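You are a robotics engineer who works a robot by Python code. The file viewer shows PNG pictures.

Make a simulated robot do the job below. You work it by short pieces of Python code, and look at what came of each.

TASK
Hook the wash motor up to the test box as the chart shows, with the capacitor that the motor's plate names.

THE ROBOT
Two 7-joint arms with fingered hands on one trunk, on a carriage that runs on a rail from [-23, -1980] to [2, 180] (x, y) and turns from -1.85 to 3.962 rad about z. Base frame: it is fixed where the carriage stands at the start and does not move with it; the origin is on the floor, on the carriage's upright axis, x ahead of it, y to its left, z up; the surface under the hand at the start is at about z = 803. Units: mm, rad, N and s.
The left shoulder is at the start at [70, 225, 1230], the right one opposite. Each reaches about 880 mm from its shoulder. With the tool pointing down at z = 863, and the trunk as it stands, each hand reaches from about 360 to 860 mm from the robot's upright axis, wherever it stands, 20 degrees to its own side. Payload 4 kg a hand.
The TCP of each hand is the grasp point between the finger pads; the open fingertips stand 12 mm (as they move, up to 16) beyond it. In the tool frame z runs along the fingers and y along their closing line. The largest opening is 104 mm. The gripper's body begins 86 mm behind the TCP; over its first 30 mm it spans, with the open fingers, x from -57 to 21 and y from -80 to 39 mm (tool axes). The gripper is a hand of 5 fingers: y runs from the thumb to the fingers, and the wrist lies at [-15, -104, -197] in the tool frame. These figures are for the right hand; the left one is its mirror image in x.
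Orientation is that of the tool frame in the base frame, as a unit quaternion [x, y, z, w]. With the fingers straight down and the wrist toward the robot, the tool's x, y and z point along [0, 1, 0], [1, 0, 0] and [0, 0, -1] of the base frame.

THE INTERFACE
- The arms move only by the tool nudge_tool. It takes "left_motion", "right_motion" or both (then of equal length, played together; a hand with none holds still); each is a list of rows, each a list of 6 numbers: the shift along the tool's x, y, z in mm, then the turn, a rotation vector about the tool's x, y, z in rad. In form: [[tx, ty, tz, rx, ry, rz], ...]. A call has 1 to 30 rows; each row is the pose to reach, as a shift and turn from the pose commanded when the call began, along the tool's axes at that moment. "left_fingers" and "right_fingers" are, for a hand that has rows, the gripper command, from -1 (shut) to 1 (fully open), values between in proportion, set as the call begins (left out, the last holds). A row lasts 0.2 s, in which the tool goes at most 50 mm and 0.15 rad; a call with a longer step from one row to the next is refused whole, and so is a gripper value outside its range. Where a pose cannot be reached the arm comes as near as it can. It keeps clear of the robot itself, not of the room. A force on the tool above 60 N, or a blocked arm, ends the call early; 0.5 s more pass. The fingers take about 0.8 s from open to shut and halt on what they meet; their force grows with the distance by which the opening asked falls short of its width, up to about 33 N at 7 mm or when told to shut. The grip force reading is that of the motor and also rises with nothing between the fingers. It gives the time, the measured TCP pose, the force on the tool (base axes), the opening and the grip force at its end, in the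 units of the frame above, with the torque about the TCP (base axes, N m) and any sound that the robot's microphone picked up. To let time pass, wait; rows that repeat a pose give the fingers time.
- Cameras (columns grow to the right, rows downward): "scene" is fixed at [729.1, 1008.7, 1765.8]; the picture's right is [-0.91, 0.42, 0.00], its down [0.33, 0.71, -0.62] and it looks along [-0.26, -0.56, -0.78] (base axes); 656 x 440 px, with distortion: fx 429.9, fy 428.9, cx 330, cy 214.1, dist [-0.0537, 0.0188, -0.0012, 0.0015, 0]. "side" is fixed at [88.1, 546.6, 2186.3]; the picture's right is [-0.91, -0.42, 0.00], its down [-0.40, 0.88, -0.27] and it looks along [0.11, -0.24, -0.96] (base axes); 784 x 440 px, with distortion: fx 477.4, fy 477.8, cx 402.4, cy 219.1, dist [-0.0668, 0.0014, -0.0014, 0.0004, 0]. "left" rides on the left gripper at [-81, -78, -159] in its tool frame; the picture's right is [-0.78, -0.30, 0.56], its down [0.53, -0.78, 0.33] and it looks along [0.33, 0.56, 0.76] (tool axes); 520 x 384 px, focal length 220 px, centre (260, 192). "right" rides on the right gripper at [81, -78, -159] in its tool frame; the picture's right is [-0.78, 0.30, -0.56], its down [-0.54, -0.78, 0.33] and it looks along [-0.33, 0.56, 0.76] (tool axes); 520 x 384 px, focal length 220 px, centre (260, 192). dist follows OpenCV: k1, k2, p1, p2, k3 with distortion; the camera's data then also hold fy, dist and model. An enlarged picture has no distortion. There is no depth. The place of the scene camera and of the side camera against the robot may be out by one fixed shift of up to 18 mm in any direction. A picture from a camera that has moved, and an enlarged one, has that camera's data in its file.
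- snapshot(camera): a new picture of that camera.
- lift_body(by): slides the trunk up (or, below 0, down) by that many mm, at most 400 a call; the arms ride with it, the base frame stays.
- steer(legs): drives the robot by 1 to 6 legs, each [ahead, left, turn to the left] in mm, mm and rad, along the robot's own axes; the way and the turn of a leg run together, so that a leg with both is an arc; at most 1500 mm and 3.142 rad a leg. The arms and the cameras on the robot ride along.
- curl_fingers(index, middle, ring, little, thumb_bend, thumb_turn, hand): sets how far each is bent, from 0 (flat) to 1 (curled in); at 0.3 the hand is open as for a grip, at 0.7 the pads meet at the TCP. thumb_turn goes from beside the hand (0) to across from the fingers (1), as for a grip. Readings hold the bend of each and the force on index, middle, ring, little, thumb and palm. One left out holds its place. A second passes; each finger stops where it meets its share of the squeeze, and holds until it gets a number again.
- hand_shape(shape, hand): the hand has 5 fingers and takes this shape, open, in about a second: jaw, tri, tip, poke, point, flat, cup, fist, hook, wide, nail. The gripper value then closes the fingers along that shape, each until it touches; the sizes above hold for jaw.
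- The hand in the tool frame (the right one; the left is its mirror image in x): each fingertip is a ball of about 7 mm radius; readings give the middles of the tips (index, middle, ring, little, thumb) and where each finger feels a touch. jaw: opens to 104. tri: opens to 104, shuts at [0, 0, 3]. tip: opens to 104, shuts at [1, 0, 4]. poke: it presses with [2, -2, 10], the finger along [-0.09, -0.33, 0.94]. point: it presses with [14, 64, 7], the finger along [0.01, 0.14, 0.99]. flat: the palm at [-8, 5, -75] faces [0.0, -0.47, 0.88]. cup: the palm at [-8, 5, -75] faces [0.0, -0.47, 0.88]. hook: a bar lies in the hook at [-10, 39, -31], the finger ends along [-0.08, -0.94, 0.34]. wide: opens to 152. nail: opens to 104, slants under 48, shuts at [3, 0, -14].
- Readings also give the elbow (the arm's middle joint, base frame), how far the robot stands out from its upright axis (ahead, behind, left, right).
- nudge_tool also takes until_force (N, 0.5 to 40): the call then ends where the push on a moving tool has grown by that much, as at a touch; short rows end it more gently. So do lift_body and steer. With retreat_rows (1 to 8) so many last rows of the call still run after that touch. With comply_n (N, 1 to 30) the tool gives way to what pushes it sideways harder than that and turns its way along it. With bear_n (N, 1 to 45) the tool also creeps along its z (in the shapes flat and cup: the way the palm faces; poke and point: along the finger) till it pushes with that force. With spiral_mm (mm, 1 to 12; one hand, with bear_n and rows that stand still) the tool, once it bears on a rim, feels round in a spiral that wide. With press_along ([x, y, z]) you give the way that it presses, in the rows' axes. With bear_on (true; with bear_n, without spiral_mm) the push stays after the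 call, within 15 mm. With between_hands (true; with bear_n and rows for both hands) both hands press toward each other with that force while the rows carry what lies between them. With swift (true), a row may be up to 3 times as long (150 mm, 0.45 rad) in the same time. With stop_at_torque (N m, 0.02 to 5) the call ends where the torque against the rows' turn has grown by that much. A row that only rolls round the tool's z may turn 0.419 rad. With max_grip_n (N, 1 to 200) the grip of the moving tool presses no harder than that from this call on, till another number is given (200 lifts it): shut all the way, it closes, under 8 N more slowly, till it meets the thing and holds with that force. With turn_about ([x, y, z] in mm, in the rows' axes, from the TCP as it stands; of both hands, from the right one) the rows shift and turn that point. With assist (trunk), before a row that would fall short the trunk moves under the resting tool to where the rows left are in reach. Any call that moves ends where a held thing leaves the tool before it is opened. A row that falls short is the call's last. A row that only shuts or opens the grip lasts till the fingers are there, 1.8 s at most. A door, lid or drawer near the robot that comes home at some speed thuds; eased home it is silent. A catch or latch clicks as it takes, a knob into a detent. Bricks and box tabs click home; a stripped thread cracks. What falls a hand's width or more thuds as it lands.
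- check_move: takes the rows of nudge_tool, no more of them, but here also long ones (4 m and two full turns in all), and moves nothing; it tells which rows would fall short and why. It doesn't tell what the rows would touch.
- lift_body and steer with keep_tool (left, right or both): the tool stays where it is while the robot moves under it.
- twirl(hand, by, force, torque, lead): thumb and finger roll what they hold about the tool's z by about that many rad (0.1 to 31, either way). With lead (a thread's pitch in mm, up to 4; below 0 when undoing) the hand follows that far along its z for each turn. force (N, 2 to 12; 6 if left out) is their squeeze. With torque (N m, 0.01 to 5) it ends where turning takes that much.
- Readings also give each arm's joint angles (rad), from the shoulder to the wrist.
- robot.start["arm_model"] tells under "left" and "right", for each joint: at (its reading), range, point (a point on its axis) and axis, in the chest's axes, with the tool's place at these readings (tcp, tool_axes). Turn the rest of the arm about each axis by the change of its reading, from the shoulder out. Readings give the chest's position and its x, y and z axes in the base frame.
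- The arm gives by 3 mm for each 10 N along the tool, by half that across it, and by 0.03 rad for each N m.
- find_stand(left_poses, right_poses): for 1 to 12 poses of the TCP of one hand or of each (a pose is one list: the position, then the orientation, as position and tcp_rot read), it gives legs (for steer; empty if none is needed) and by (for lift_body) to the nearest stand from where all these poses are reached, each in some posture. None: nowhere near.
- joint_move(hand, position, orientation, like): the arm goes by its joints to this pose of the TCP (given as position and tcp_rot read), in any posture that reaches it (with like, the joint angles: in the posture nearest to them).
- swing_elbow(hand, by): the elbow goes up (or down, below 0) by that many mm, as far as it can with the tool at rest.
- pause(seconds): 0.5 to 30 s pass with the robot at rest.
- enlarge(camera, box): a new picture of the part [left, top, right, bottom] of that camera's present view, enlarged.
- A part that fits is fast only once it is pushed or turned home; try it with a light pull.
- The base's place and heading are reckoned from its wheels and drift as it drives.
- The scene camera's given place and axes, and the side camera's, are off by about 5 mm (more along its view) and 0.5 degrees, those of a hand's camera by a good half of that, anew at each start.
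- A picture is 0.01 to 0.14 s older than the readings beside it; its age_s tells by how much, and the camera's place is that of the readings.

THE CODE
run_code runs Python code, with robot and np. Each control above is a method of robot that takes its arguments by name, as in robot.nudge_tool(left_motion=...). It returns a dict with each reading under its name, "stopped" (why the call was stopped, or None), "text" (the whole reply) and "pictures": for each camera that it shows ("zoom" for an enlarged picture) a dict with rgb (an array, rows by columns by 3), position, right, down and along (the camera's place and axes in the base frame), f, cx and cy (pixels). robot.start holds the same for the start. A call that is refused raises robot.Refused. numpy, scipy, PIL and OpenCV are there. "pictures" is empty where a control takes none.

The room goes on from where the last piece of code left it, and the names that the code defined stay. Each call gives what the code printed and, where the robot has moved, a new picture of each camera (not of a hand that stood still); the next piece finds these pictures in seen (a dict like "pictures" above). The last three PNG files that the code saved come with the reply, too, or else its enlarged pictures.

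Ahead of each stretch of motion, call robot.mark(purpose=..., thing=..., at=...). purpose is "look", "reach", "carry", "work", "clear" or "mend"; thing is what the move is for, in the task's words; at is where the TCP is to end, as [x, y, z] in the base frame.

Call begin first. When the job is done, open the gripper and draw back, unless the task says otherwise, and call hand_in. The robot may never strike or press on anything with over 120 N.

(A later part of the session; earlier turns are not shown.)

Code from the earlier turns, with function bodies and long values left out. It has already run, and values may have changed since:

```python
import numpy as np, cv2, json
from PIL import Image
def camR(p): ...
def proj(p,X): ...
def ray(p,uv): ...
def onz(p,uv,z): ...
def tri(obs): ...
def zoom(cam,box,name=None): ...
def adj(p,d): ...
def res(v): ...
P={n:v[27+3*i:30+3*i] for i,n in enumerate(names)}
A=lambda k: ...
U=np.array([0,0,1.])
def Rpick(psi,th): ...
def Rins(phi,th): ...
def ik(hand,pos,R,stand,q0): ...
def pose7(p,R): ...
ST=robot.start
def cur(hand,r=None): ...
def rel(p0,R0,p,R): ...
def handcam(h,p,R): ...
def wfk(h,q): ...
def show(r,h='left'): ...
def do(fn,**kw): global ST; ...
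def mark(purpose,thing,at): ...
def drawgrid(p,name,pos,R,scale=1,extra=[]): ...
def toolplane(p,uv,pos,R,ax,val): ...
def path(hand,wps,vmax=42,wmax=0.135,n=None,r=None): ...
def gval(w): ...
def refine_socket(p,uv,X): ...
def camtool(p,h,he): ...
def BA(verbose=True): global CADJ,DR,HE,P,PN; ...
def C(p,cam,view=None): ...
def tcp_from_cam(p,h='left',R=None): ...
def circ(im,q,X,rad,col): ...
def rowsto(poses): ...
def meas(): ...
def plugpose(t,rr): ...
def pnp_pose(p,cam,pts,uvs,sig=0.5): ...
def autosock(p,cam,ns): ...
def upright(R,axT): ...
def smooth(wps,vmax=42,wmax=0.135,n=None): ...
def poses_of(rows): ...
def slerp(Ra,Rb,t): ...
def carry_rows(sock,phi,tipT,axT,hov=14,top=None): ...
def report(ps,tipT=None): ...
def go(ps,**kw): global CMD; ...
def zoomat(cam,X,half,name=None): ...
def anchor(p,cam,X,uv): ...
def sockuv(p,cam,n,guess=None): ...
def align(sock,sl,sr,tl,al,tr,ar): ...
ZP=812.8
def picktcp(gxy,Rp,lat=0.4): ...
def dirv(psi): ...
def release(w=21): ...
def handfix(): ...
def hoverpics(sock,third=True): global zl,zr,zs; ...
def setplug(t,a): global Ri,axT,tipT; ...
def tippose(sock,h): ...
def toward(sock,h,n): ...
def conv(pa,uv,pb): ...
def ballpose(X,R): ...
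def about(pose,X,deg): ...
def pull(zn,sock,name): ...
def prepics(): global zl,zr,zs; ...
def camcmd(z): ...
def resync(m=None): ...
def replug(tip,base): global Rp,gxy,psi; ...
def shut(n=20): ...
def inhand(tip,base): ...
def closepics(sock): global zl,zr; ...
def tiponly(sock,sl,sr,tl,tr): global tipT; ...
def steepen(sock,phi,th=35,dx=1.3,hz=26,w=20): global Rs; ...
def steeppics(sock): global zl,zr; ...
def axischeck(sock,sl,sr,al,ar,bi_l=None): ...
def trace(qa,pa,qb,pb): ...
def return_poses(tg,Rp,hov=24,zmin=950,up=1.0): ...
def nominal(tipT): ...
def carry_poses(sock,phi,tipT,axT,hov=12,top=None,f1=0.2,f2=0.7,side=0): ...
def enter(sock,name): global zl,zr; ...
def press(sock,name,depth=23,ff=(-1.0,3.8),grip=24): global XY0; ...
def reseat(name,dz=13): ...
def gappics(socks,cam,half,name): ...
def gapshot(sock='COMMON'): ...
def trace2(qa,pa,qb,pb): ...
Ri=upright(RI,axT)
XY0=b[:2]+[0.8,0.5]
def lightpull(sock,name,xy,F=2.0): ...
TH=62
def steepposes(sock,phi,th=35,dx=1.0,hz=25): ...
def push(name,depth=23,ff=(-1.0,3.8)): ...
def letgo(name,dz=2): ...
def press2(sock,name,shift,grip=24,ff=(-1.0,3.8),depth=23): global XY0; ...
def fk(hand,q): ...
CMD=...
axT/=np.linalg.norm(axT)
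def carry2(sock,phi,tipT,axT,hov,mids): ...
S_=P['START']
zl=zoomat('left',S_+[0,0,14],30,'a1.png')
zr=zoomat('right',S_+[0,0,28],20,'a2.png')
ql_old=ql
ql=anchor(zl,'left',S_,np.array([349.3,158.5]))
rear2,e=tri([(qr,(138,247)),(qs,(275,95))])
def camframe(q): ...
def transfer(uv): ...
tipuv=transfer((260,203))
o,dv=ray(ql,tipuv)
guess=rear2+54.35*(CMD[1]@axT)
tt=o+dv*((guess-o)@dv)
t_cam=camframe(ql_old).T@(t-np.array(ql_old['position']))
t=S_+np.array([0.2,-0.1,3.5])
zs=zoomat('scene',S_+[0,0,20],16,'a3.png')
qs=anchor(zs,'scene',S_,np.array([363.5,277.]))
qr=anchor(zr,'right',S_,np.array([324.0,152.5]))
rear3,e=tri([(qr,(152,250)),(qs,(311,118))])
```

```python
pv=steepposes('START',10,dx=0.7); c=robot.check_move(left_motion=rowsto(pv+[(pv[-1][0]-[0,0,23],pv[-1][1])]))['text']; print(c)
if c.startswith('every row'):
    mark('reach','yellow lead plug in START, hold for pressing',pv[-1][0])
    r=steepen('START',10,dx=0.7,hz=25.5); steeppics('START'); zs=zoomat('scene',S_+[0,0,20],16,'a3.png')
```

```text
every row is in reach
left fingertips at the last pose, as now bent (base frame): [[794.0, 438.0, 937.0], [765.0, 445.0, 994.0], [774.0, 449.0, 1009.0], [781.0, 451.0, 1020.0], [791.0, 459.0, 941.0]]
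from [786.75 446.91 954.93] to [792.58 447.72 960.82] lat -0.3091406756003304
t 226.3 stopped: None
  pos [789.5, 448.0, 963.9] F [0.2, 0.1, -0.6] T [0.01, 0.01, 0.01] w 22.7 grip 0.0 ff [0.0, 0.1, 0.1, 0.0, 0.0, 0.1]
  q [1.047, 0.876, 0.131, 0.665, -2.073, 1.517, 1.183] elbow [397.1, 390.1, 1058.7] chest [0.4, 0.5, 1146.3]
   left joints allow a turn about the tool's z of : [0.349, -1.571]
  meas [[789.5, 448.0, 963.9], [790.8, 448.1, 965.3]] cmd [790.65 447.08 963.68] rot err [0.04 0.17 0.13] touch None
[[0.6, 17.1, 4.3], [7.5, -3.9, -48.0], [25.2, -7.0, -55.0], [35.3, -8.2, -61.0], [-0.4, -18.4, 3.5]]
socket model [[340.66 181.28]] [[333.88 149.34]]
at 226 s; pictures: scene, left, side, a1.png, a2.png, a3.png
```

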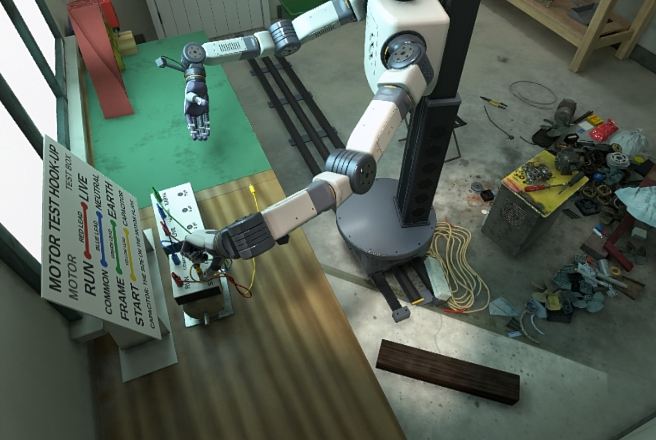

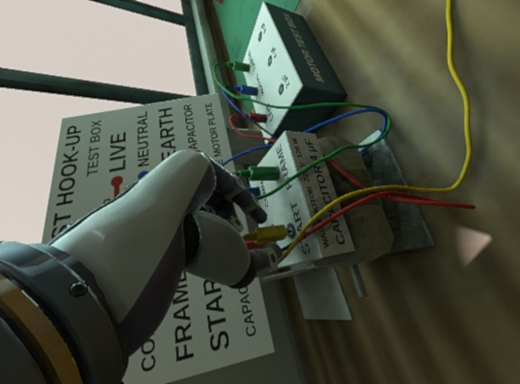

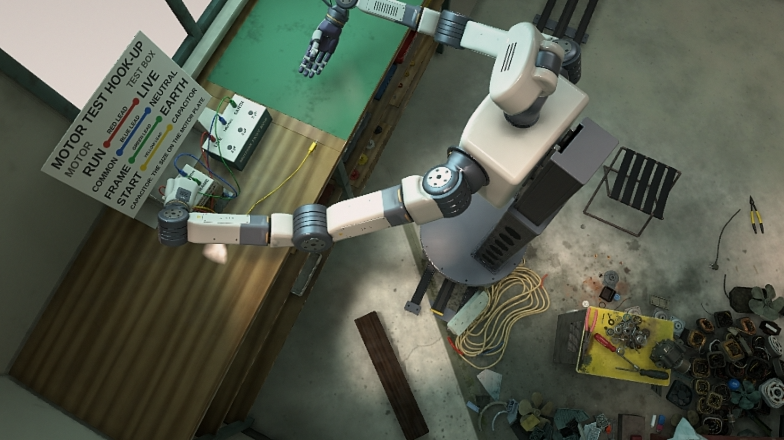

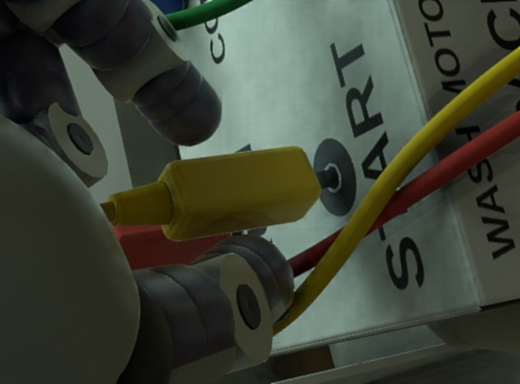

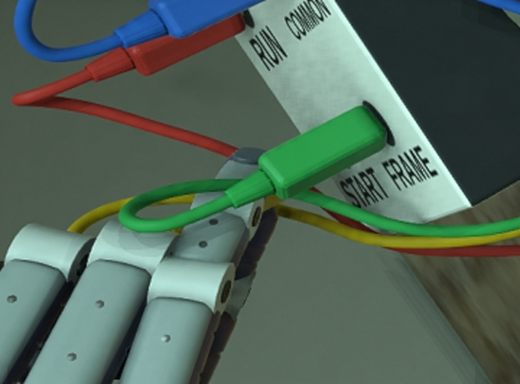

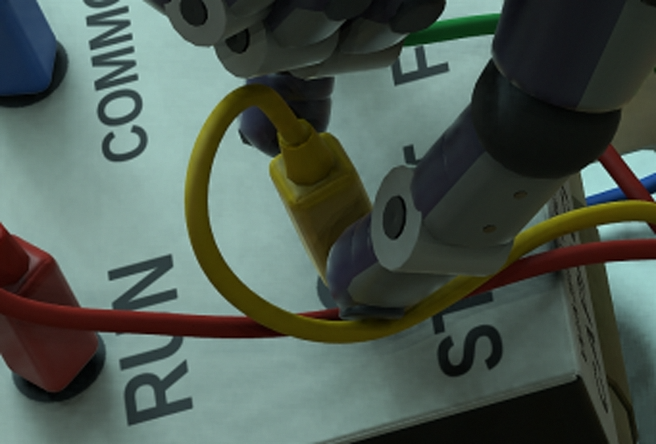

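```python
ql=anchor(zl,'left',S_,np.array([335,178.])); qs=anchor(zs,'scene',S_,np.array([363.5,277.]))
rear,e=tri([(ql,(112,213)),(qs,(297,135))]); print('rear',rear-S_,e); a=(rear-S_)/(rear-S_)[2]
f=np.array(ST['left_fingertips']); tc=tcp_from_cam(zl)+ql['position']-C(zl,'left')['position']+np.array([0.3,0,-0.8])
mid=tc+CMD[1]@((f[0]+f[4])/2); d=S_+a*(mid[2]-S_[2])-mid
print('height',mid[2]-S_[2],'axis minus pinch',d,'along h',d@np.cross(U,CMD[1][:,1]),'along y',d@CMD[1][:,1])
im=np.ascontiguousarray(zs['rgb']).copy()
for i in(0,4): circ(im,qs,tc+CMD[1]@f[i],7.5,(255,255,255))
u=proj(qs,[S_,S_+a*45])-0.5; cv2.line(im,tuple(u[0].astype(int)),tuple(u[1].astype(int)),(0,255,255),1,cv2.LINE_AA); Image.fromarray(im).save('a1.png')
```

```text
rear [-0.02  1.12 46.89] [0.23878916095036176, 0.23878916095033204]
height 26.190596552910847 axis minus pinch [0.51 0.01 0.  ] along h 0.5026964102237165 along y 0.0750739860576507
at 226 s; pictures: a1.png
```

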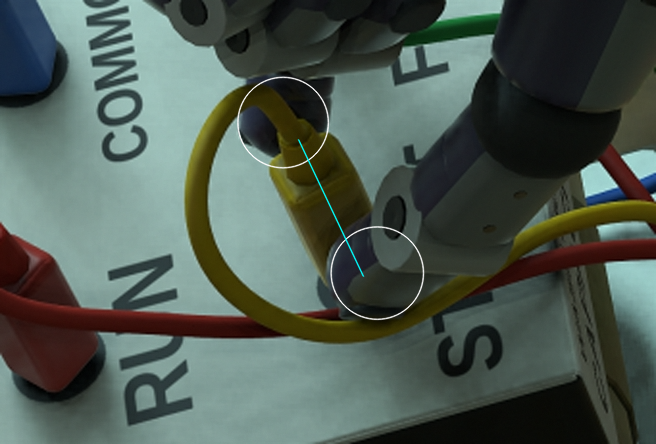

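```python
r=press2('START','yellow lead plug into START',(0,0),ff=(-0.4,3.4)); steeppics('START'); zs=zoomat('scene',S_+[0,0,20],16,'a3.png')
```

```text
t 227.9 stopped: None
  pos [789.9, 447.6, 964.0] F [-0.6, -0.4, 0.0] T [-0.05, -0.01, -0.03] w 6.2 grip 24.0 ff [23.3, 0.0, 0.0, 0.0, 22.8, 0.1]
  q [1.045, 0.876, 0.131, 0.665, -2.072, 1.515, 1.183] elbow [398.9, 387.9, 1054.3] chest [0.4, 0.4, 1146.3]
   left joints allow a turn about the tool's z of : [0.349, -1.571]
  meas [[789.9, 447.6, 964.0], [790.9, 448.1, 964.5]] cmd [790.65 447.08 963.68] rot err [ 0.17 -0.04  0.16] touch [[-1.6, 5.8, 3.9], None, None, None, [-0.3, -6.0, 3.3]]
[[ -1.2  10.    4.3]
 [  7.8  -4.  -53.9]
 [ 25.3  -7.6 -61.1]
 [ 35.8  -7.7 -66.3]
 [ -0.5 -10.5   2.3]]
t 230.1 stopped: None
  pos [789.5, 448.4, 955.9] F [0.8, -2.4, 17.9] T [-0.14, -0.05, 0.0] w 6.2 grip 24.1 ff [26.4, 0.1, 0.1, 0.0, 23.8, 0.1]
  q [1.019, 0.876, 0.143, 0.651, -2.049, 1.487, 1.152] elbow [394.4, 390.9, 1049.6] chest [-2.2, -1.5, 1146.7]
   left joints allow a turn about the tool's z of : [0.349, -1.571]
   heard : snap
  meas [[789.5, 448.4, 955.9], [790.3, 449.0, 956.2]] cmd [790.25 450.48 940.68] rot err [-0.26 -0.91  0.23] touch [[-1.0, 6.5, 4.6], None, None, None, [2.1, -5.0, 2.2]]
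[[-1.2, 10.0, 4.3], [8.6, -2.4, -57.9], [24.9, -4.4, -65.5], [37.1, -5.2, -70.8], [1.9, -10.0, 2.0]]
socket model [[343.79 182.49]] [[331.84 151.84]]
at 230 s; pictures: scene, left, side, a1.png, a2.png, a3.png
```

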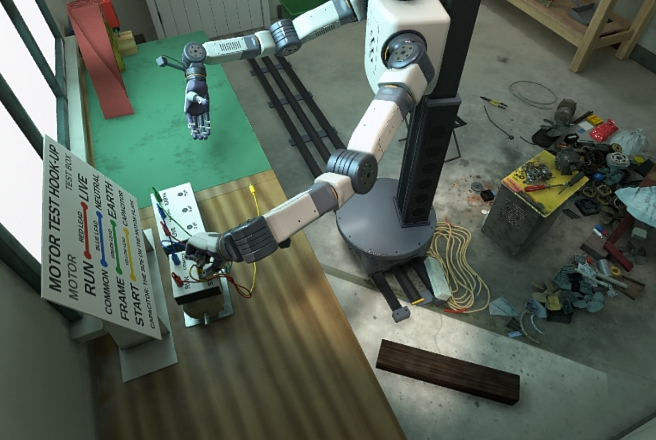

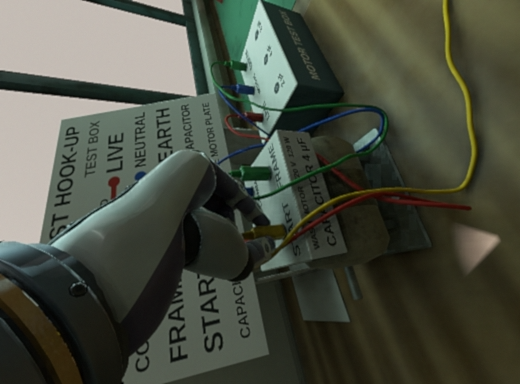

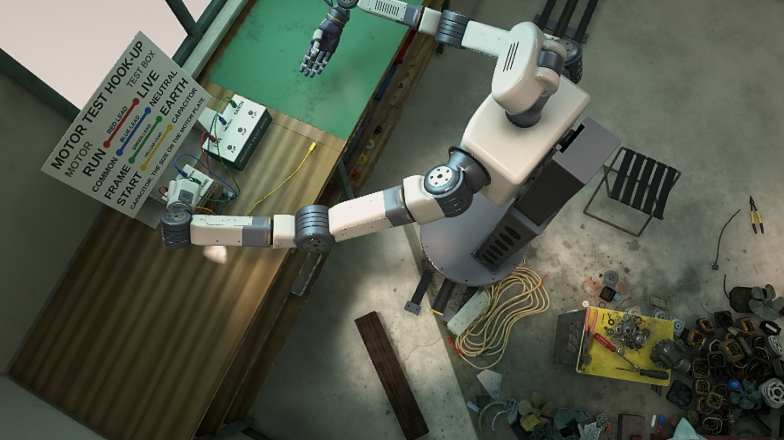

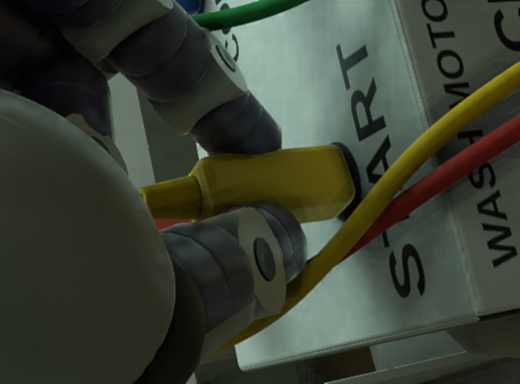

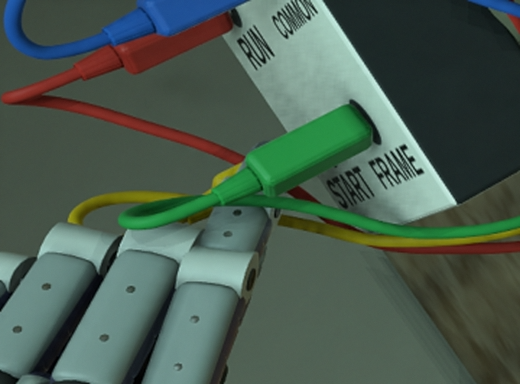

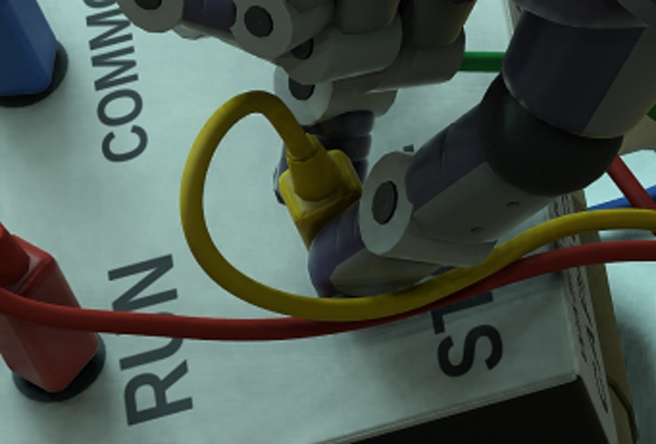

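```python
def lightpull2(name,xy,z1):
    b=CMD[0].copy(); R=CMD[1].copy(); xy=np.array(xy,float)
    mark('work',name+', light pull',np.r_[xy,z1])
    r=go([(np.r_[(b[:2]+xy)/2,(b[2]+z1)/2],R),(np.r_[xy,z1-3],R),(np.r_[xy,z1-1],R),(np.r_[xy,z1],R),(np.r_[xy,z1],R),(np.r_[xy,z1],R)]); print('mean',r.get('left_mean force'))
    return r
# the two green plugs gave about 2 N at 2.1 mm below the height where the pinch closed
r=lightpull2('yellow lead plug in START',XY0,963.68-2.6); steeppics('START')
zs=zoomat('side',np.array([610,150,807.]),24,'a3.png')
```

```text
t 231.4 stopped: None
  pos [791.6, 447.7, 959.3] F [-1.2, -0.8, -1.4] T [0.0, 0.01, 0.0] w 5.8 grip 23.7 ff [22.8, 0.1, 0.1, 0.0, 22.3, 0.1]
  q [1.042, 0.862, 0.164, 0.656, -2.105, 1.518, 1.169] elbow [400.1, 386.0, 1053.4] chest [2.5, 0.5, 1147.4]
   left joints allow a turn about the tool's z of : [0.349, -1.571]
  meas [[791.6, 447.7, 959.3], [793.2, 447.8, 958.6]] cmd [790.65 447.08 961.08] rot err [0.01 0.17 0.24] touch [[-0.9, 5.9, 3.9], None, None, None, [0.6, -6.2, 1.9]]
mean [-1.62, -0.18, -0.72]
socket model [[342.52 180.77]] [[334.63 150.23]]
at 231 s; pictures: scene, right, left, side, a1.png, a2.png, a3.png
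```

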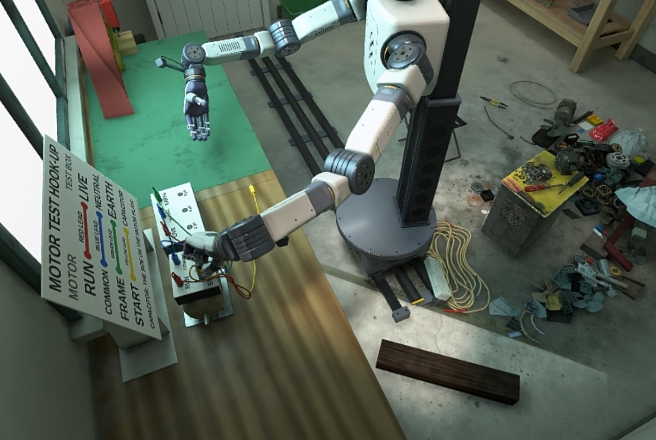

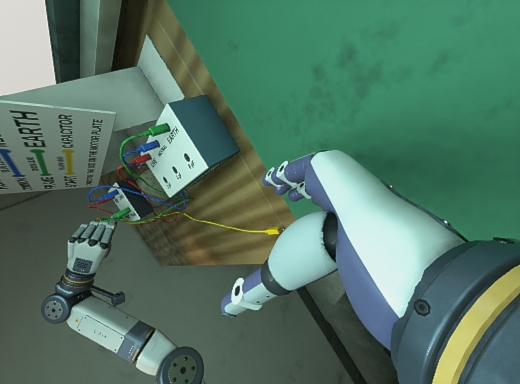

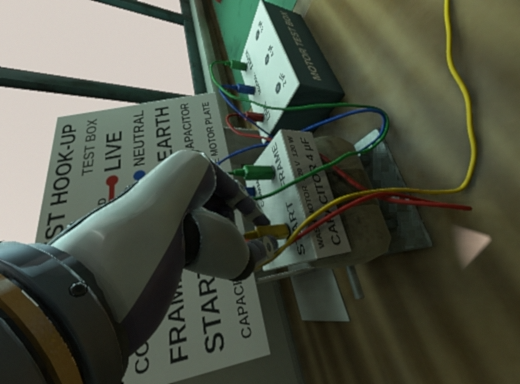

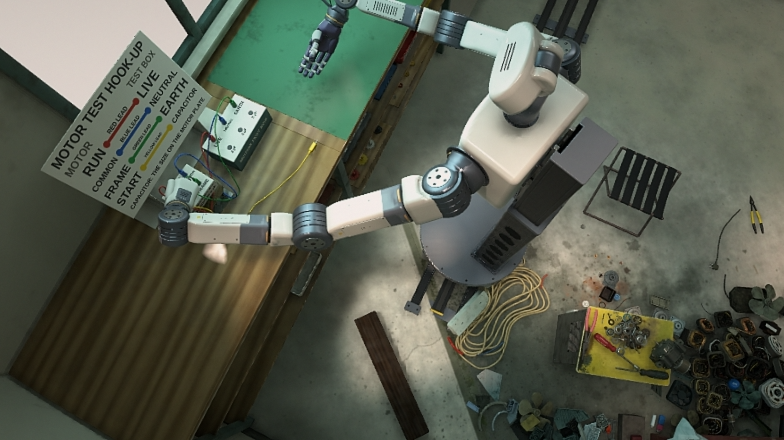

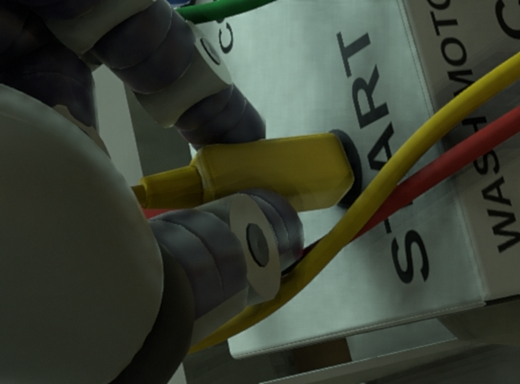

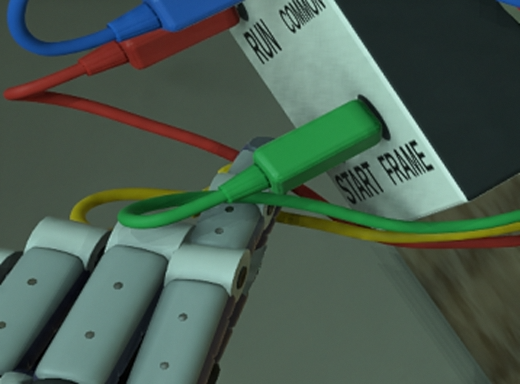

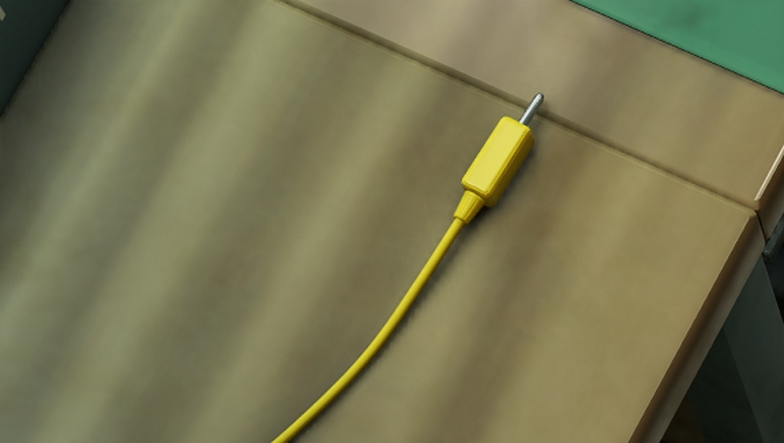

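```python
q=C(zs,'side'); t=onz(q,(542,93),807); b=onz(q,(460,220),807); gxy,psi=plugpose(t,b); print(t,b,np.linalg.norm(t-b),gxy,psi)
gxy=gxy+[-0.5,0.4]
Rp=Rpick(psi-1,TH); tg=picktcp(gxy,Rp,0.4); tg[2]=ZP+0.4
ps=return_poses(tg,Rp,hov=24,zmin=950,up=1.0); report(ps); print(len(ps),robot.check_move(left_motion=rowsto(ps+[(tg,Rp)]))['text'])
tipT=np.array([-23.9,-1.0,18.8]); axT=np.array([-0.885,-0.04,0.455]); axT/=np.linalg.norm(axT)
for ph in (5,12):
    save=[CMD[0].copy(),CMD[1].copy()]; CMD=[tg.copy(),Rp.copy()]
    p2=carry_poses('C4',ph,tipT,axT,hov=12,top=950,f1=0.1,f2=0.6); CMD=save
    e=(p2[-1][0]-[0,0,25],p2[-1][1]); Rs_=Rins(ph,35); Xs=P['C4']+[1,0,25]
    seq=ps[1::2]+[(tg,Rp)]+p2[1::2]+[p2[-1],e,ballpose(Xs,slerp(e[1],Rs_,0.5)),ballpose(Xs,Rs_),ballpose(Xs-[0,0,23],Rs_)]
    print(ph,len(seq),robot.check_move(left_motion=rowsto(seq))['text'])
```

```text
[585.85  87.06 807.  ] [589.79 140.82 807.  ] 53.897554562012154 [588.01 116.48] -94.1976712591345
[772. 444. 974.] tip  cam [ 604.  493. 1058.] wrist [ 655.  529. 1144.]
[ 738.  439. 1003.] tip  cam [ 570.  482. 1091.] wrist [ 622.  524. 1174.]
[ 716.  427. 1006.] tip  cam [ 550.  462. 1101.] wrist [ 603.  513. 1178.]
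[ 699.  402. 1005.] tip  cam [ 537.  429. 1108.] wrist [ 589.  490. 1178.]
[ 685.  369. 1003.] tip  cam [ 527.  389. 1115.] wrist [ 578.  459. 1177.]
[ 673.  331. 1000.] tip  cam [ 521.  344. 1121.] wrist [ 568.  423. 1175.]
[662. 292. 997.] tip  cam [ 517.  300. 1127.] wrist [ 559.  387. 1171.]
[650. 257. 993.] tip  cam [ 513.  261. 1131.] wrist [ 550.  354. 1167.]
[637. 226. 986.] tip  cam [ 508.  228. 1133.] wrist [ 538.  326. 1160.]
[621. 191. 970.] tip  cam [ 502.  191. 1124.] wrist [ 524.  294. 1143.]
[606. 157. 946.] tip  cam [ 497.  157. 1108.] wrist [ 510.  263. 1118.]
[594. 130. 917.] tip  cam [ 496.  133. 1085.] wrist [ 499.  239. 1087.]
[589. 118. 886.] tip  cam [ 501.  124. 1060.] wrist [ 495.  230. 1054.]
[589. 118. 855.] tip  cam [ 508.  127. 1032.] wrist [ 495.  232. 1023.]
[589. 118. 837.] tip  cam [ 511.  128. 1016.] wrist [ 495.  233. 1004.]
15 every row is in reach
left fingertips at the last pose, as now bent (base frame): [[599.0, 115.0, 811.0], [591.0, 153.0, 862.0], [590.0, 171.0, 860.0], [591.0, 185.0, 860.0], [579.0, 119.0, 813.0]]
5 23 every row is in reach
left fingertips at the last pose, as now bent (base frame): [[792.0, 170.0, 883.0], [763.0, 180.0, 939.0], [772.0, 183.0, 954.0], [779.0, 184.0, 966.0], [790.0, 191.0, 885.0]]
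12 23 every row is in reach
left fingertips at the last pose, as now bent (base frame): [[793.0, 170.0, 883.0], [763.0, 176.0, 939.0], [772.0, 180.0, 954.0], [778.0, 183.0, 966.0], [788.0, 191.0, 885.0]]
at 231 s; pictures: scene, side
```

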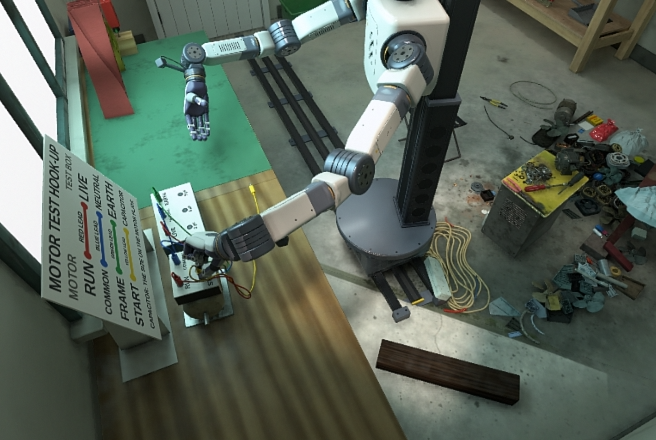

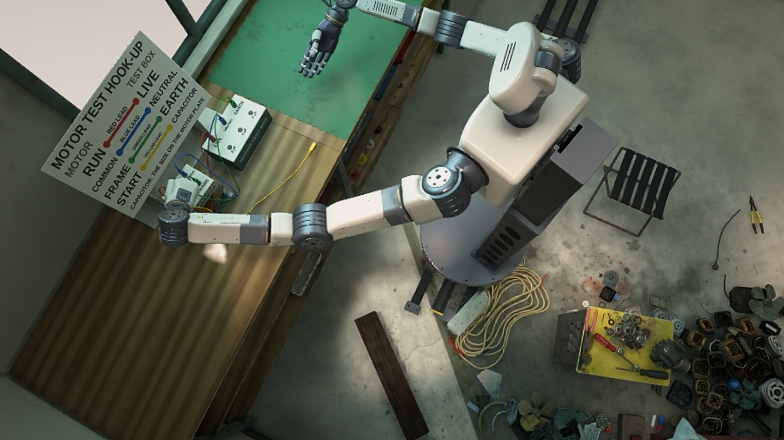

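```python
r=letgo('yellow lead plug in START',dz=1)
if r['stopped'] is None and r['left_width']>16:
    ps=return_poses(tg,Rp,hov=24,zmin=950,up=1.0); mark('reach','second yellow lead plug',tg); r=go(ps); prepics()
```

```text
t 232.5 stopped: None
  pos [791.7, 447.1, 960.2] F [0.2, 1.1, 0.3] T [0.03, 0.03, -0.01] w 20.9 grip 0.0 ff [0.1, 0.1, 0.0, 0.0, 0.1, 0.0]
  q [1.037, 0.864, 0.168, 0.665, -2.101, 1.518, 1.171] elbow [400.0, 388.0, 1054.9] chest [-0.8, -0.3, 1148.3]
   left joints allow a turn about the tool's z of : [0.349, -1.571]
  meas [[791.7, 447.1, 960.2], [789.8, 447.9, 962.3]] cmd [790.65 447.08 960.08] rot err [0.13 0.07 0.27] touch None
t 236.0 stopped: None
  pos [589.8, 117.2, 838.2] F [0.5, 0.2, 0.5] T [0.02, 0.02, -0.01] w 19.8 grip 0.0 ff [0.0, 0.0, 0.0, 0.1, 0.0, 0.0]
  q [0.363, -0.166, 0.607, 2.0, -2.847, 1.724, 3.011] elbow [249.7, 111.2, 838.8] chest [0.2, 0.3, 1146.1]
   left joints allow a turn about the tool's z of : [6.283, 0.0]
  meas [[589.8, 117.2, 838.2], [589.7, 118.4, 836.4]] cmd [588.68 118.11 837.2 ] rot err [-0.02 -0.09  0.13] touch None
expect tip [[361.63 194.97]] base [[310.82 213.73]]
at 236 s; pictures: scene, left, side, a1.png, a2.png, a3.png
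```

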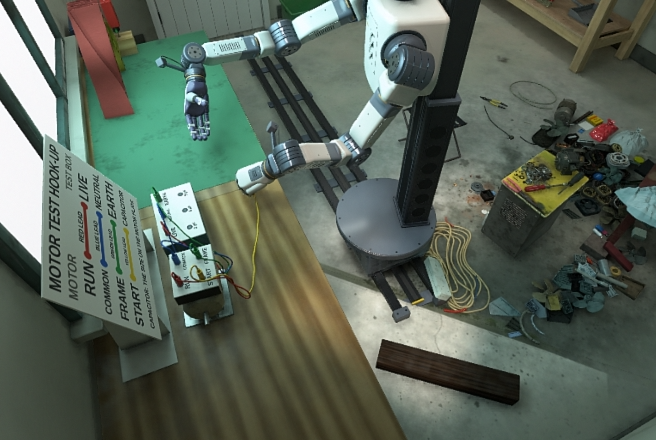

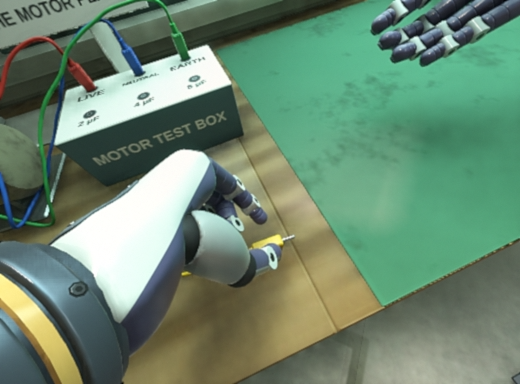

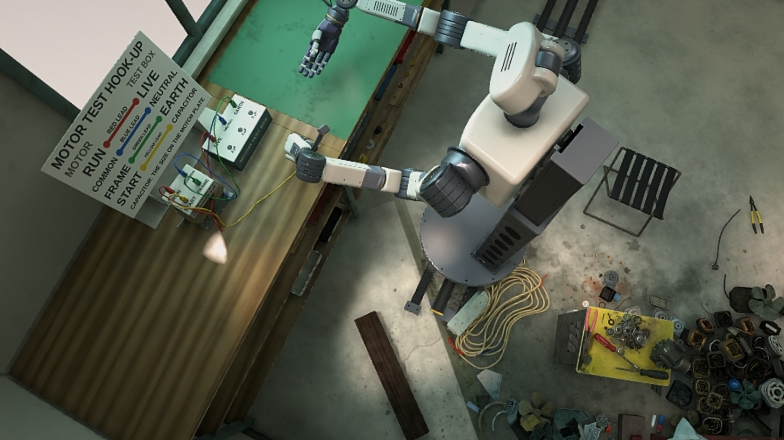

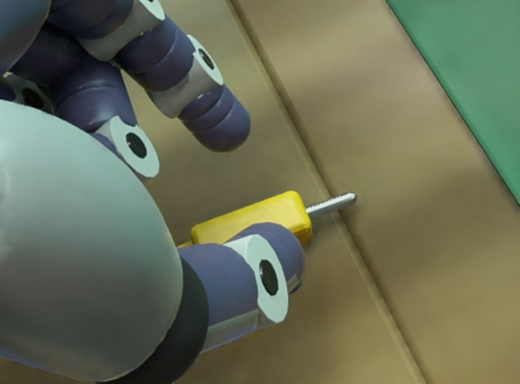

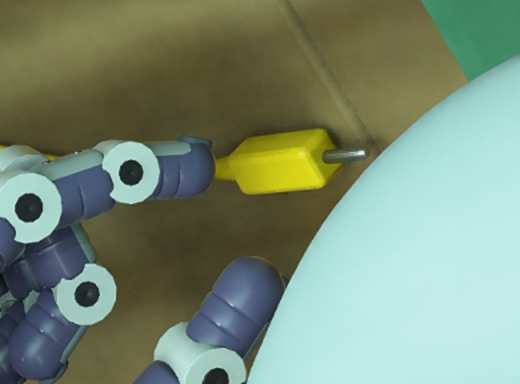

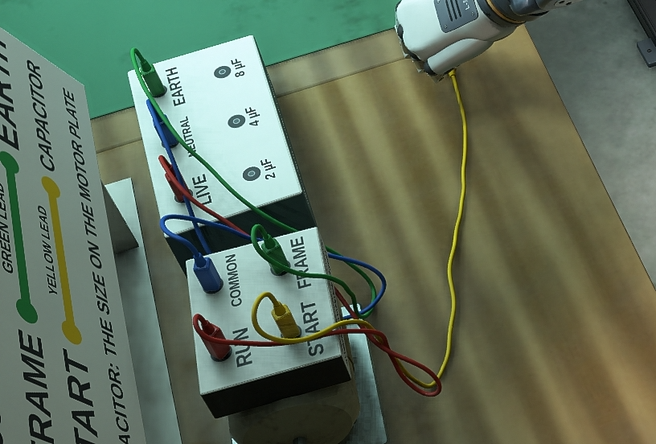

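```python
resync(); g2=replug((356,196.5),(307,213))
gxy=(g2*0.7+gxy*0.3)+dirv(psi)[:2]*0.5; tg=picktcp(gxy,Rp,0.2); tg[2]=ZP+0.2; print(tg)
mark('reach','second yellow lead plug',tg)
r=go([(tg+[0,0,h],Rp) for h in [17,9,3.5,1,0]],until_force=6)
if r['stopped'] is None and np.linalg.norm(meas().mean(0)-tg)<3:
    r=shut(10)
zl=zoom('left',[225,185,315,285],'a1.png'); zr=zoomat('right',np.r_[gxy,815],24,'a2.png'); zd=zoomat('side',np.array([720,430,860.]),32,'a3.png')
```

```text
resync [ 0.53 -0.86 -0.07]
seen grip [588.16 117.69] planned [587.51 116.88] pin heading -95.89918064396245 -94.1976712591345 len 13.340377185738399
[588.9 118.2 813. ]
t 237.4 stopped: None
  pos [589.1, 120.4, 814.6] F [0.3, 0.0, 0.0] T [-0.03, -0.01, 0.01] w 19.8 grip 0.1 ff [0.0, 0.1, 0.0, 0.0, 0.0, 0.1]
  q [0.312, -0.154, 0.597, 1.965, -2.813, 1.653, 3.004] elbow [235.4, 120.5, 830.7] chest [0.2, 0.4, 1146.3]
   left joints allow a turn about the tool's z of : [6.283, 0.0]
  meas [[589.1, 120.4, 814.6], [589.6, 119.5, 812.9]] cmd [588.9 118.2 813. ] rot err [ 0.24 -0.01  0.19] touch None
t 238.8 stopped: None
  pos [589.1, 120.3, 814.5] F [-0.7, 0.8, 0.4] T [0.03, -0.01, 0.0] w 10.1 grip 9.6 ff [9.1, 0.0, 0.0, 0.1, 9.0, 0.0]
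  q [0.312, -0.154, 0.597, 1.965, -2.813, 1.653, 3.004] elbow [236.0, 119.9, 830.0] chest [0.2, 0.4, 1146.3]
   left joints allow a turn about the tool's z of : [6.283, 0.0]
  meas [[589.1, 120.3, 814.5], [589.6, 119.5, 812.9]] cmd [588.9 118.2 813. ] rot err [ 0.24 -0.01  0.19] touch [[-1.2, 7.0, 3.9], None, None, None, [0.4, -5.3, 3.0]]
[[-0.7, 9.7, 3.6], [8.8, -3.2, -52.9], [24.5, -7.1, -61.1], [36.1, -7.6, -66.4], [-0.4, -12.7, 1.5]] [0.67, 0.97, 0.99, 1.0, 0.66, 1.0]
at 239 s; pictures: scene, left, side, a1.png, a2.png, a3.png
```

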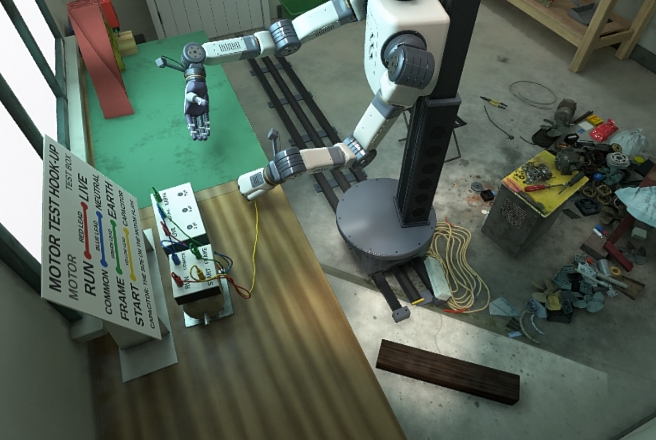

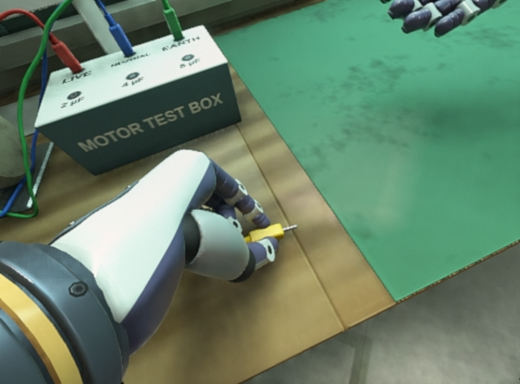

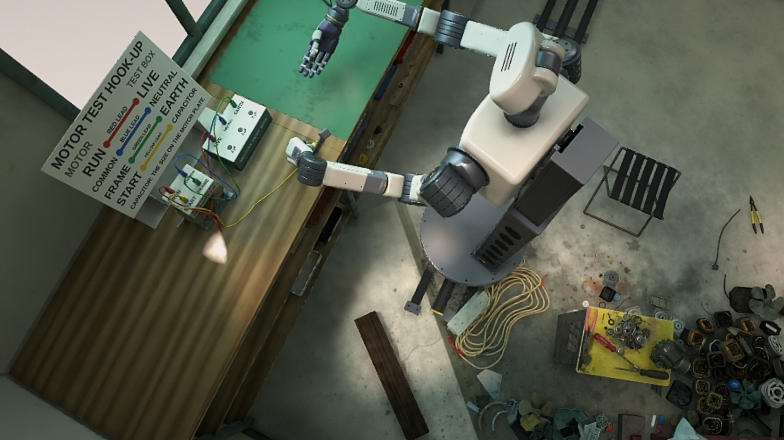

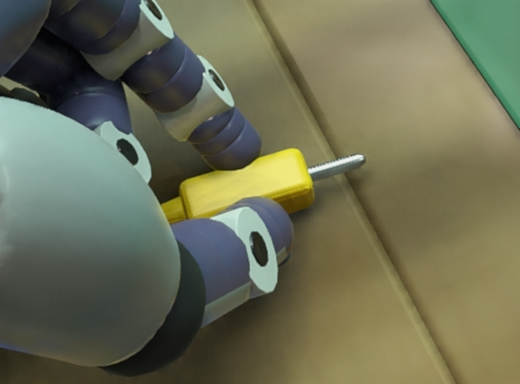

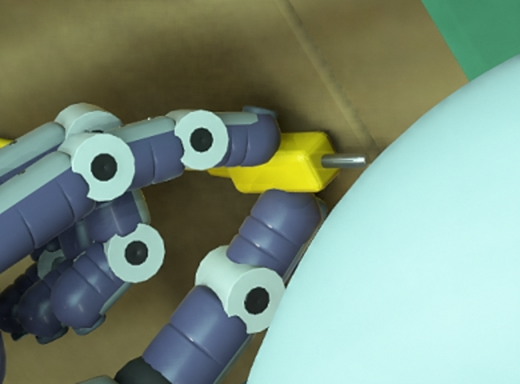

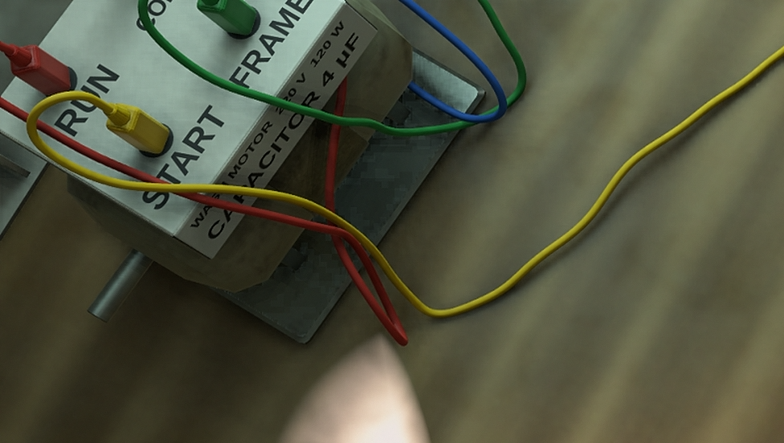

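```python
tipT,axT=inhand((366,158.5),(310,173)); print(tipT,axT)
tipT=np.array([tipT[0],-1.0,tipT[2]]); axT=np.array([-0.885,-0.04,0.46]); axT/=np.linalg.norm(axT)
ps=carry2('C4',8,tipT,axT,12,[((615,128,915),0.42),((690,158,945),0.85)]); report(ps,tipT)
e=(ps[-1][0]-[0,0,25],ps[-1][1]); Rs_=Rins(8,35); Xs=P['C4']+[1,0,25]
c=robot.check_move(left_motion=rowsto(ps+[e,ballpose(Xs,slerp(e[1],Rs_,0.5)),ballpose(Xs,Rs_),ballpose(Xs-[0,0,23],Rs_)]))['text']; print(c)
if c.startswith('every row') and min((p+R@tipT)[2] for p,R in ps if p[0]>725 and p[0]<775)>900:
    mark('carry','yellow lead plug to the 4 µF socket',ps[-1][0]); r=go(ps); print(r['left_fingertips']); sl,sr=hoverpics('C4')
```

```text
tip [585.06  87.37 807.  ] len 13.501137226635583 heading pin -100.1540832986284 tip-grip -94.85463962544678 29.367674899746266 hand -94.1976712591345
[-24.6   -1.02  19.87] [-0.88 -0.04  0.47]
[589. 118. 818.] tip [585.  87. 812.] cam [511. 128. 996.] wrist [495. 233. 985.]
[589. 118. 828.] tip [585.  87. 822.] cam [ 511.  128. 1006.] wrist [495. 233. 995.]
[589. 118. 854.] tip [585.  88. 847.] cam [ 507.  125. 1031.] wrist [ 493.  231. 1021.]
[589. 118. 876.] tip [584.  89. 867.] cam [ 496.  119. 1047.] wrist [ 489.  225. 1045.]
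[592. 119. 888.] tip [585.  91. 876.] cam [ 485.  113. 1051.] wrist [ 485.  220. 1056.]
[596. 121. 897.] tip [588.  94. 882.] cam [ 477.  110. 1050.] wrist [ 482.  215. 1064.]
[601. 123. 903.] tip [593.  98. 886.] cam [ 470.  109. 1046.] wrist [ 481.  212. 1069.]
[607. 125. 909.] tip [599. 102. 889.] cam [ 464.  109. 1039.] wrist [ 480.  210. 1071.]
[614. 128. 914.] tip [606. 107. 892.] cam [ 460.  112. 1032.] wrist [ 479.  208. 1073.]
[621. 130. 920.] tip [613. 112. 896.] cam [ 457.  116. 1024.] wrist [ 479.  208. 1074.]
[629. 134. 927.] tip [622. 118. 900.] cam [ 456.  123. 1017.] wrist [ 480.  209. 1075.]
[638. 138. 933.] tip [632. 124. 905.] cam [ 458.  133. 1008.] wrist [ 483.  212. 1076.]
[649. 143. 938.] tip [645. 132. 909.] cam [464. 144. 999.] wrist [ 488.  216. 1074.]
[662. 148. 942.] tip [660. 140. 912.] cam [474. 158. 989.] wrist [ 496.  222. 1071.]
[678. 154. 945.] tip [678. 148. 913.] cam [488. 173. 978.] wrist [ 507.  229. 1066.]
[701. 161. 945.] tip [703. 158. 913.] cam [509. 191. 965.] wrist [ 525.  239. 1059.]
[746. 173. 942.] tip [750. 172. 910.] cam [556. 215. 950.] wrist [ 567.  254. 1048.]
[776. 179. 936.] tip [782. 180. 905.] cam [589. 231. 935.] wrist [ 595.  263. 1037.]
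[783. 179. 923.] tip [789. 180. 892.] cam [596. 232. 922.] wrist [ 602.  263. 1023.]
every row is in reach
left fingertips at the last pose, as now bent (base frame): [[792.0, 171.0, 883.0], [766.0, 180.0, 935.0], [774.0, 186.0, 951.0], [780.0, 187.0, 961.0], [788.0, 193.0, 885.0]]
t 243.1 stopped: None
  pos [784.0, 180.5, 923.9] F [0.3, -0.6, 0.0] T [-0.02, -0.01, 0.0] w 10.1 grip 10.0 ff [8.8, 0.0, 0.0, 0.1, 8.8, 0.1]
  q [0.421, 0.635, -0.017, 1.597, -2.176, 0.819, 1.599] elbow [317.1, 347.5, 905.4] chest [0.3, 0.4, 1145.9]
   left joints allow a turn about the tool's z of : [4.014, -1.396]
  meas [[784.0, 180.5, 923.9], [783.6, 180.7, 923.2]] cmd [783.11 179.23 923.35] rot err [0.09 0.01 0.06] touch [[-1.1, 6.4, 2.6], None, None, None, [-0.9, -6.4, 3.0]]
[[-0.7, 9.7, 3.6], [8.2, -2.5, -59.0], [25.0, -3.5, -65.6], [37.3, -5.8, -71.4], [0.3, -10.9, 1.9]]
  sock left model [370.48 158.13] found [369.2  155.07] 7.49
  sock right model [384.02 132.12] found [386.24 124.11] 7.52
at 243 s; pictures: scene, left, side, a1.png, a2.png, a3.png
```

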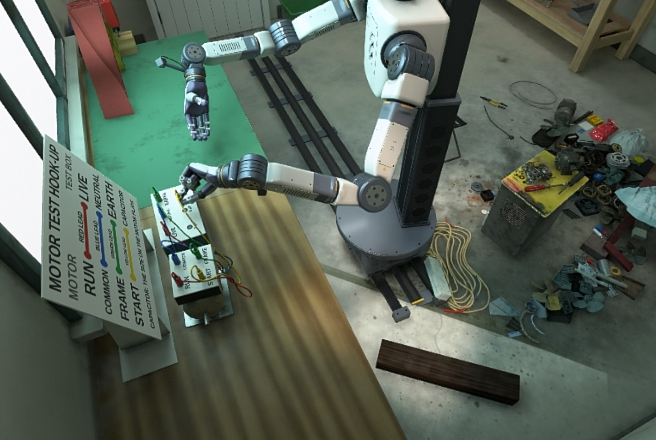

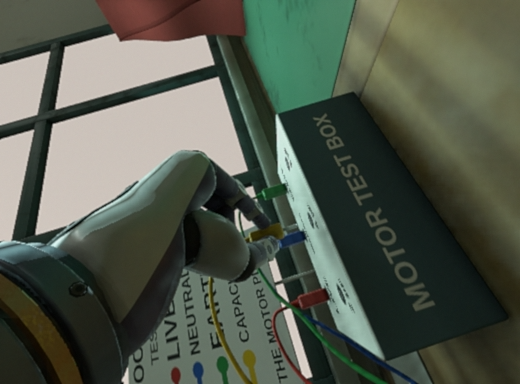

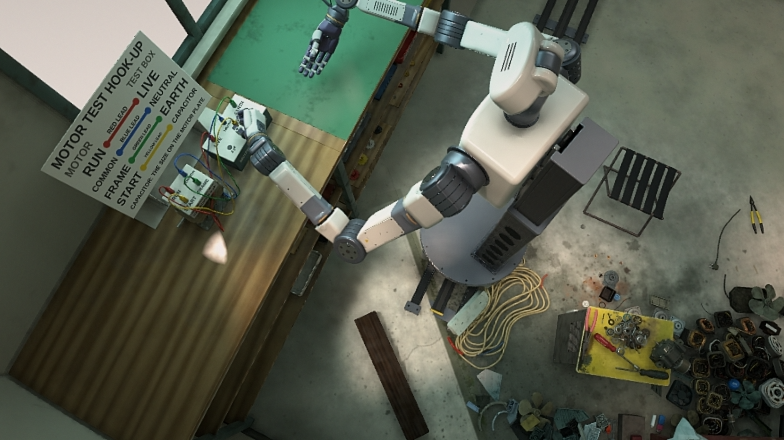

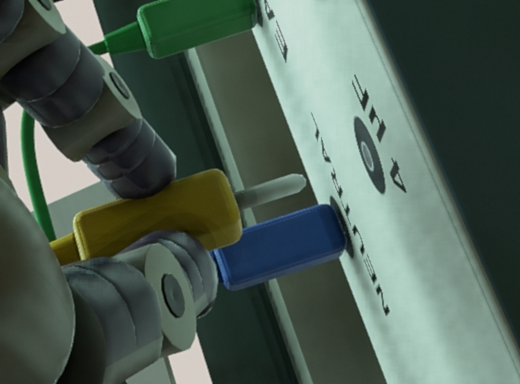

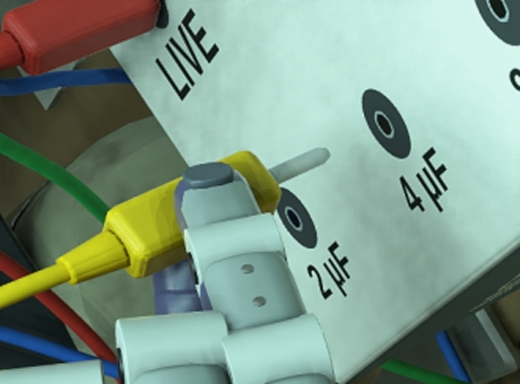

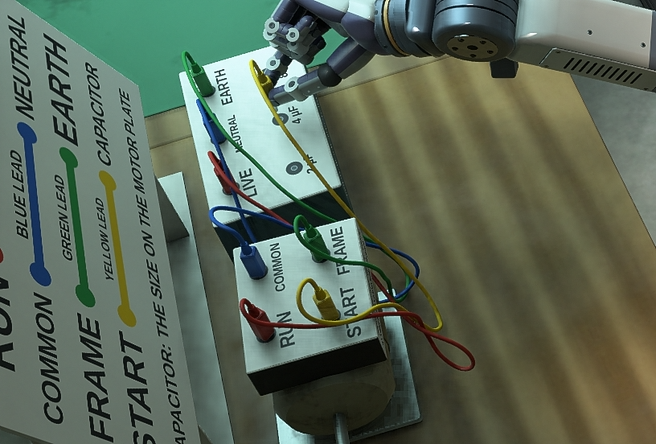

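```python
t,a=align('C4',sl,sr,(306,180),(58,251),(330,153),(66,271))
setplug(t,a); ps=toward('C4',4,3); c=robot.check_move(left_motion=rowsto(ps+[tippose('C4',-13)]))['text']; print(c,Ri[:,2],Ri[:,1])
if c.startswith('every row') and np.linalg.norm((t-P['C4'])[:2])<5 and a[2]<-0.985:
    mark('carry','yellow lead plug to the 4 µF socket',ps[-1][0]); r=go(ps); sl,sr=closepics('C4')
```

```text
tip - socket [-0.27  1.   12.85] miss [0.06 0.06] axis [-0.01  0.03 -1.  ] lean deg 1.6559855081206665
tip in tool [-23.87  -2.    19.35] axis in tool [-0.89 -0.07  0.45]
every row is in reach
left fingertips at the last pose, as now bent (base frame): [[788.0, 171.0, 897.0], [735.0, 178.0, 933.0], [736.0, 181.0, 950.0], [736.0, 184.0, 963.0], [784.0, 191.0, 897.0]] [ 0.89  0.09 -0.45] [ 0.14 -0.99  0.07]
t 244.2 stopped: None
  pos [783.0, 181.3, 915.3] F [-0.4, 0.4, 0.3] T [-0.01, 0.0, -0.02] w 10.1 grip 9.9 ff [8.8, 0.1, 0.1, 0.0, 8.8, 0.0]
  q [0.4, 0.625, -0.007, 1.583, -2.15, 0.784, 1.569] elbow [314.2, 347.6, 901.6] chest [0.3, 0.4, 1145.9]
   left joints allow a turn about the tool's z of : [4.014, -1.396]
  meas [[783.0, 181.3, 915.3], [783.9, 181.7, 914.1]] cmd [783.02 179.02 914.46] rot err [0.28 0.28 0.06] touch [[-0.7, 6.5, 3.0], None, None, None, [0.4, -5.9, 4.1]]
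  sock left model [344.99 163.74] found [341.49 151.07] 7.57
  sock right model [319.1  169.79] found [322.44 155.6 ] 7.53
at 244 s; pictures: scene, left, side, a1.png, a2.png
```

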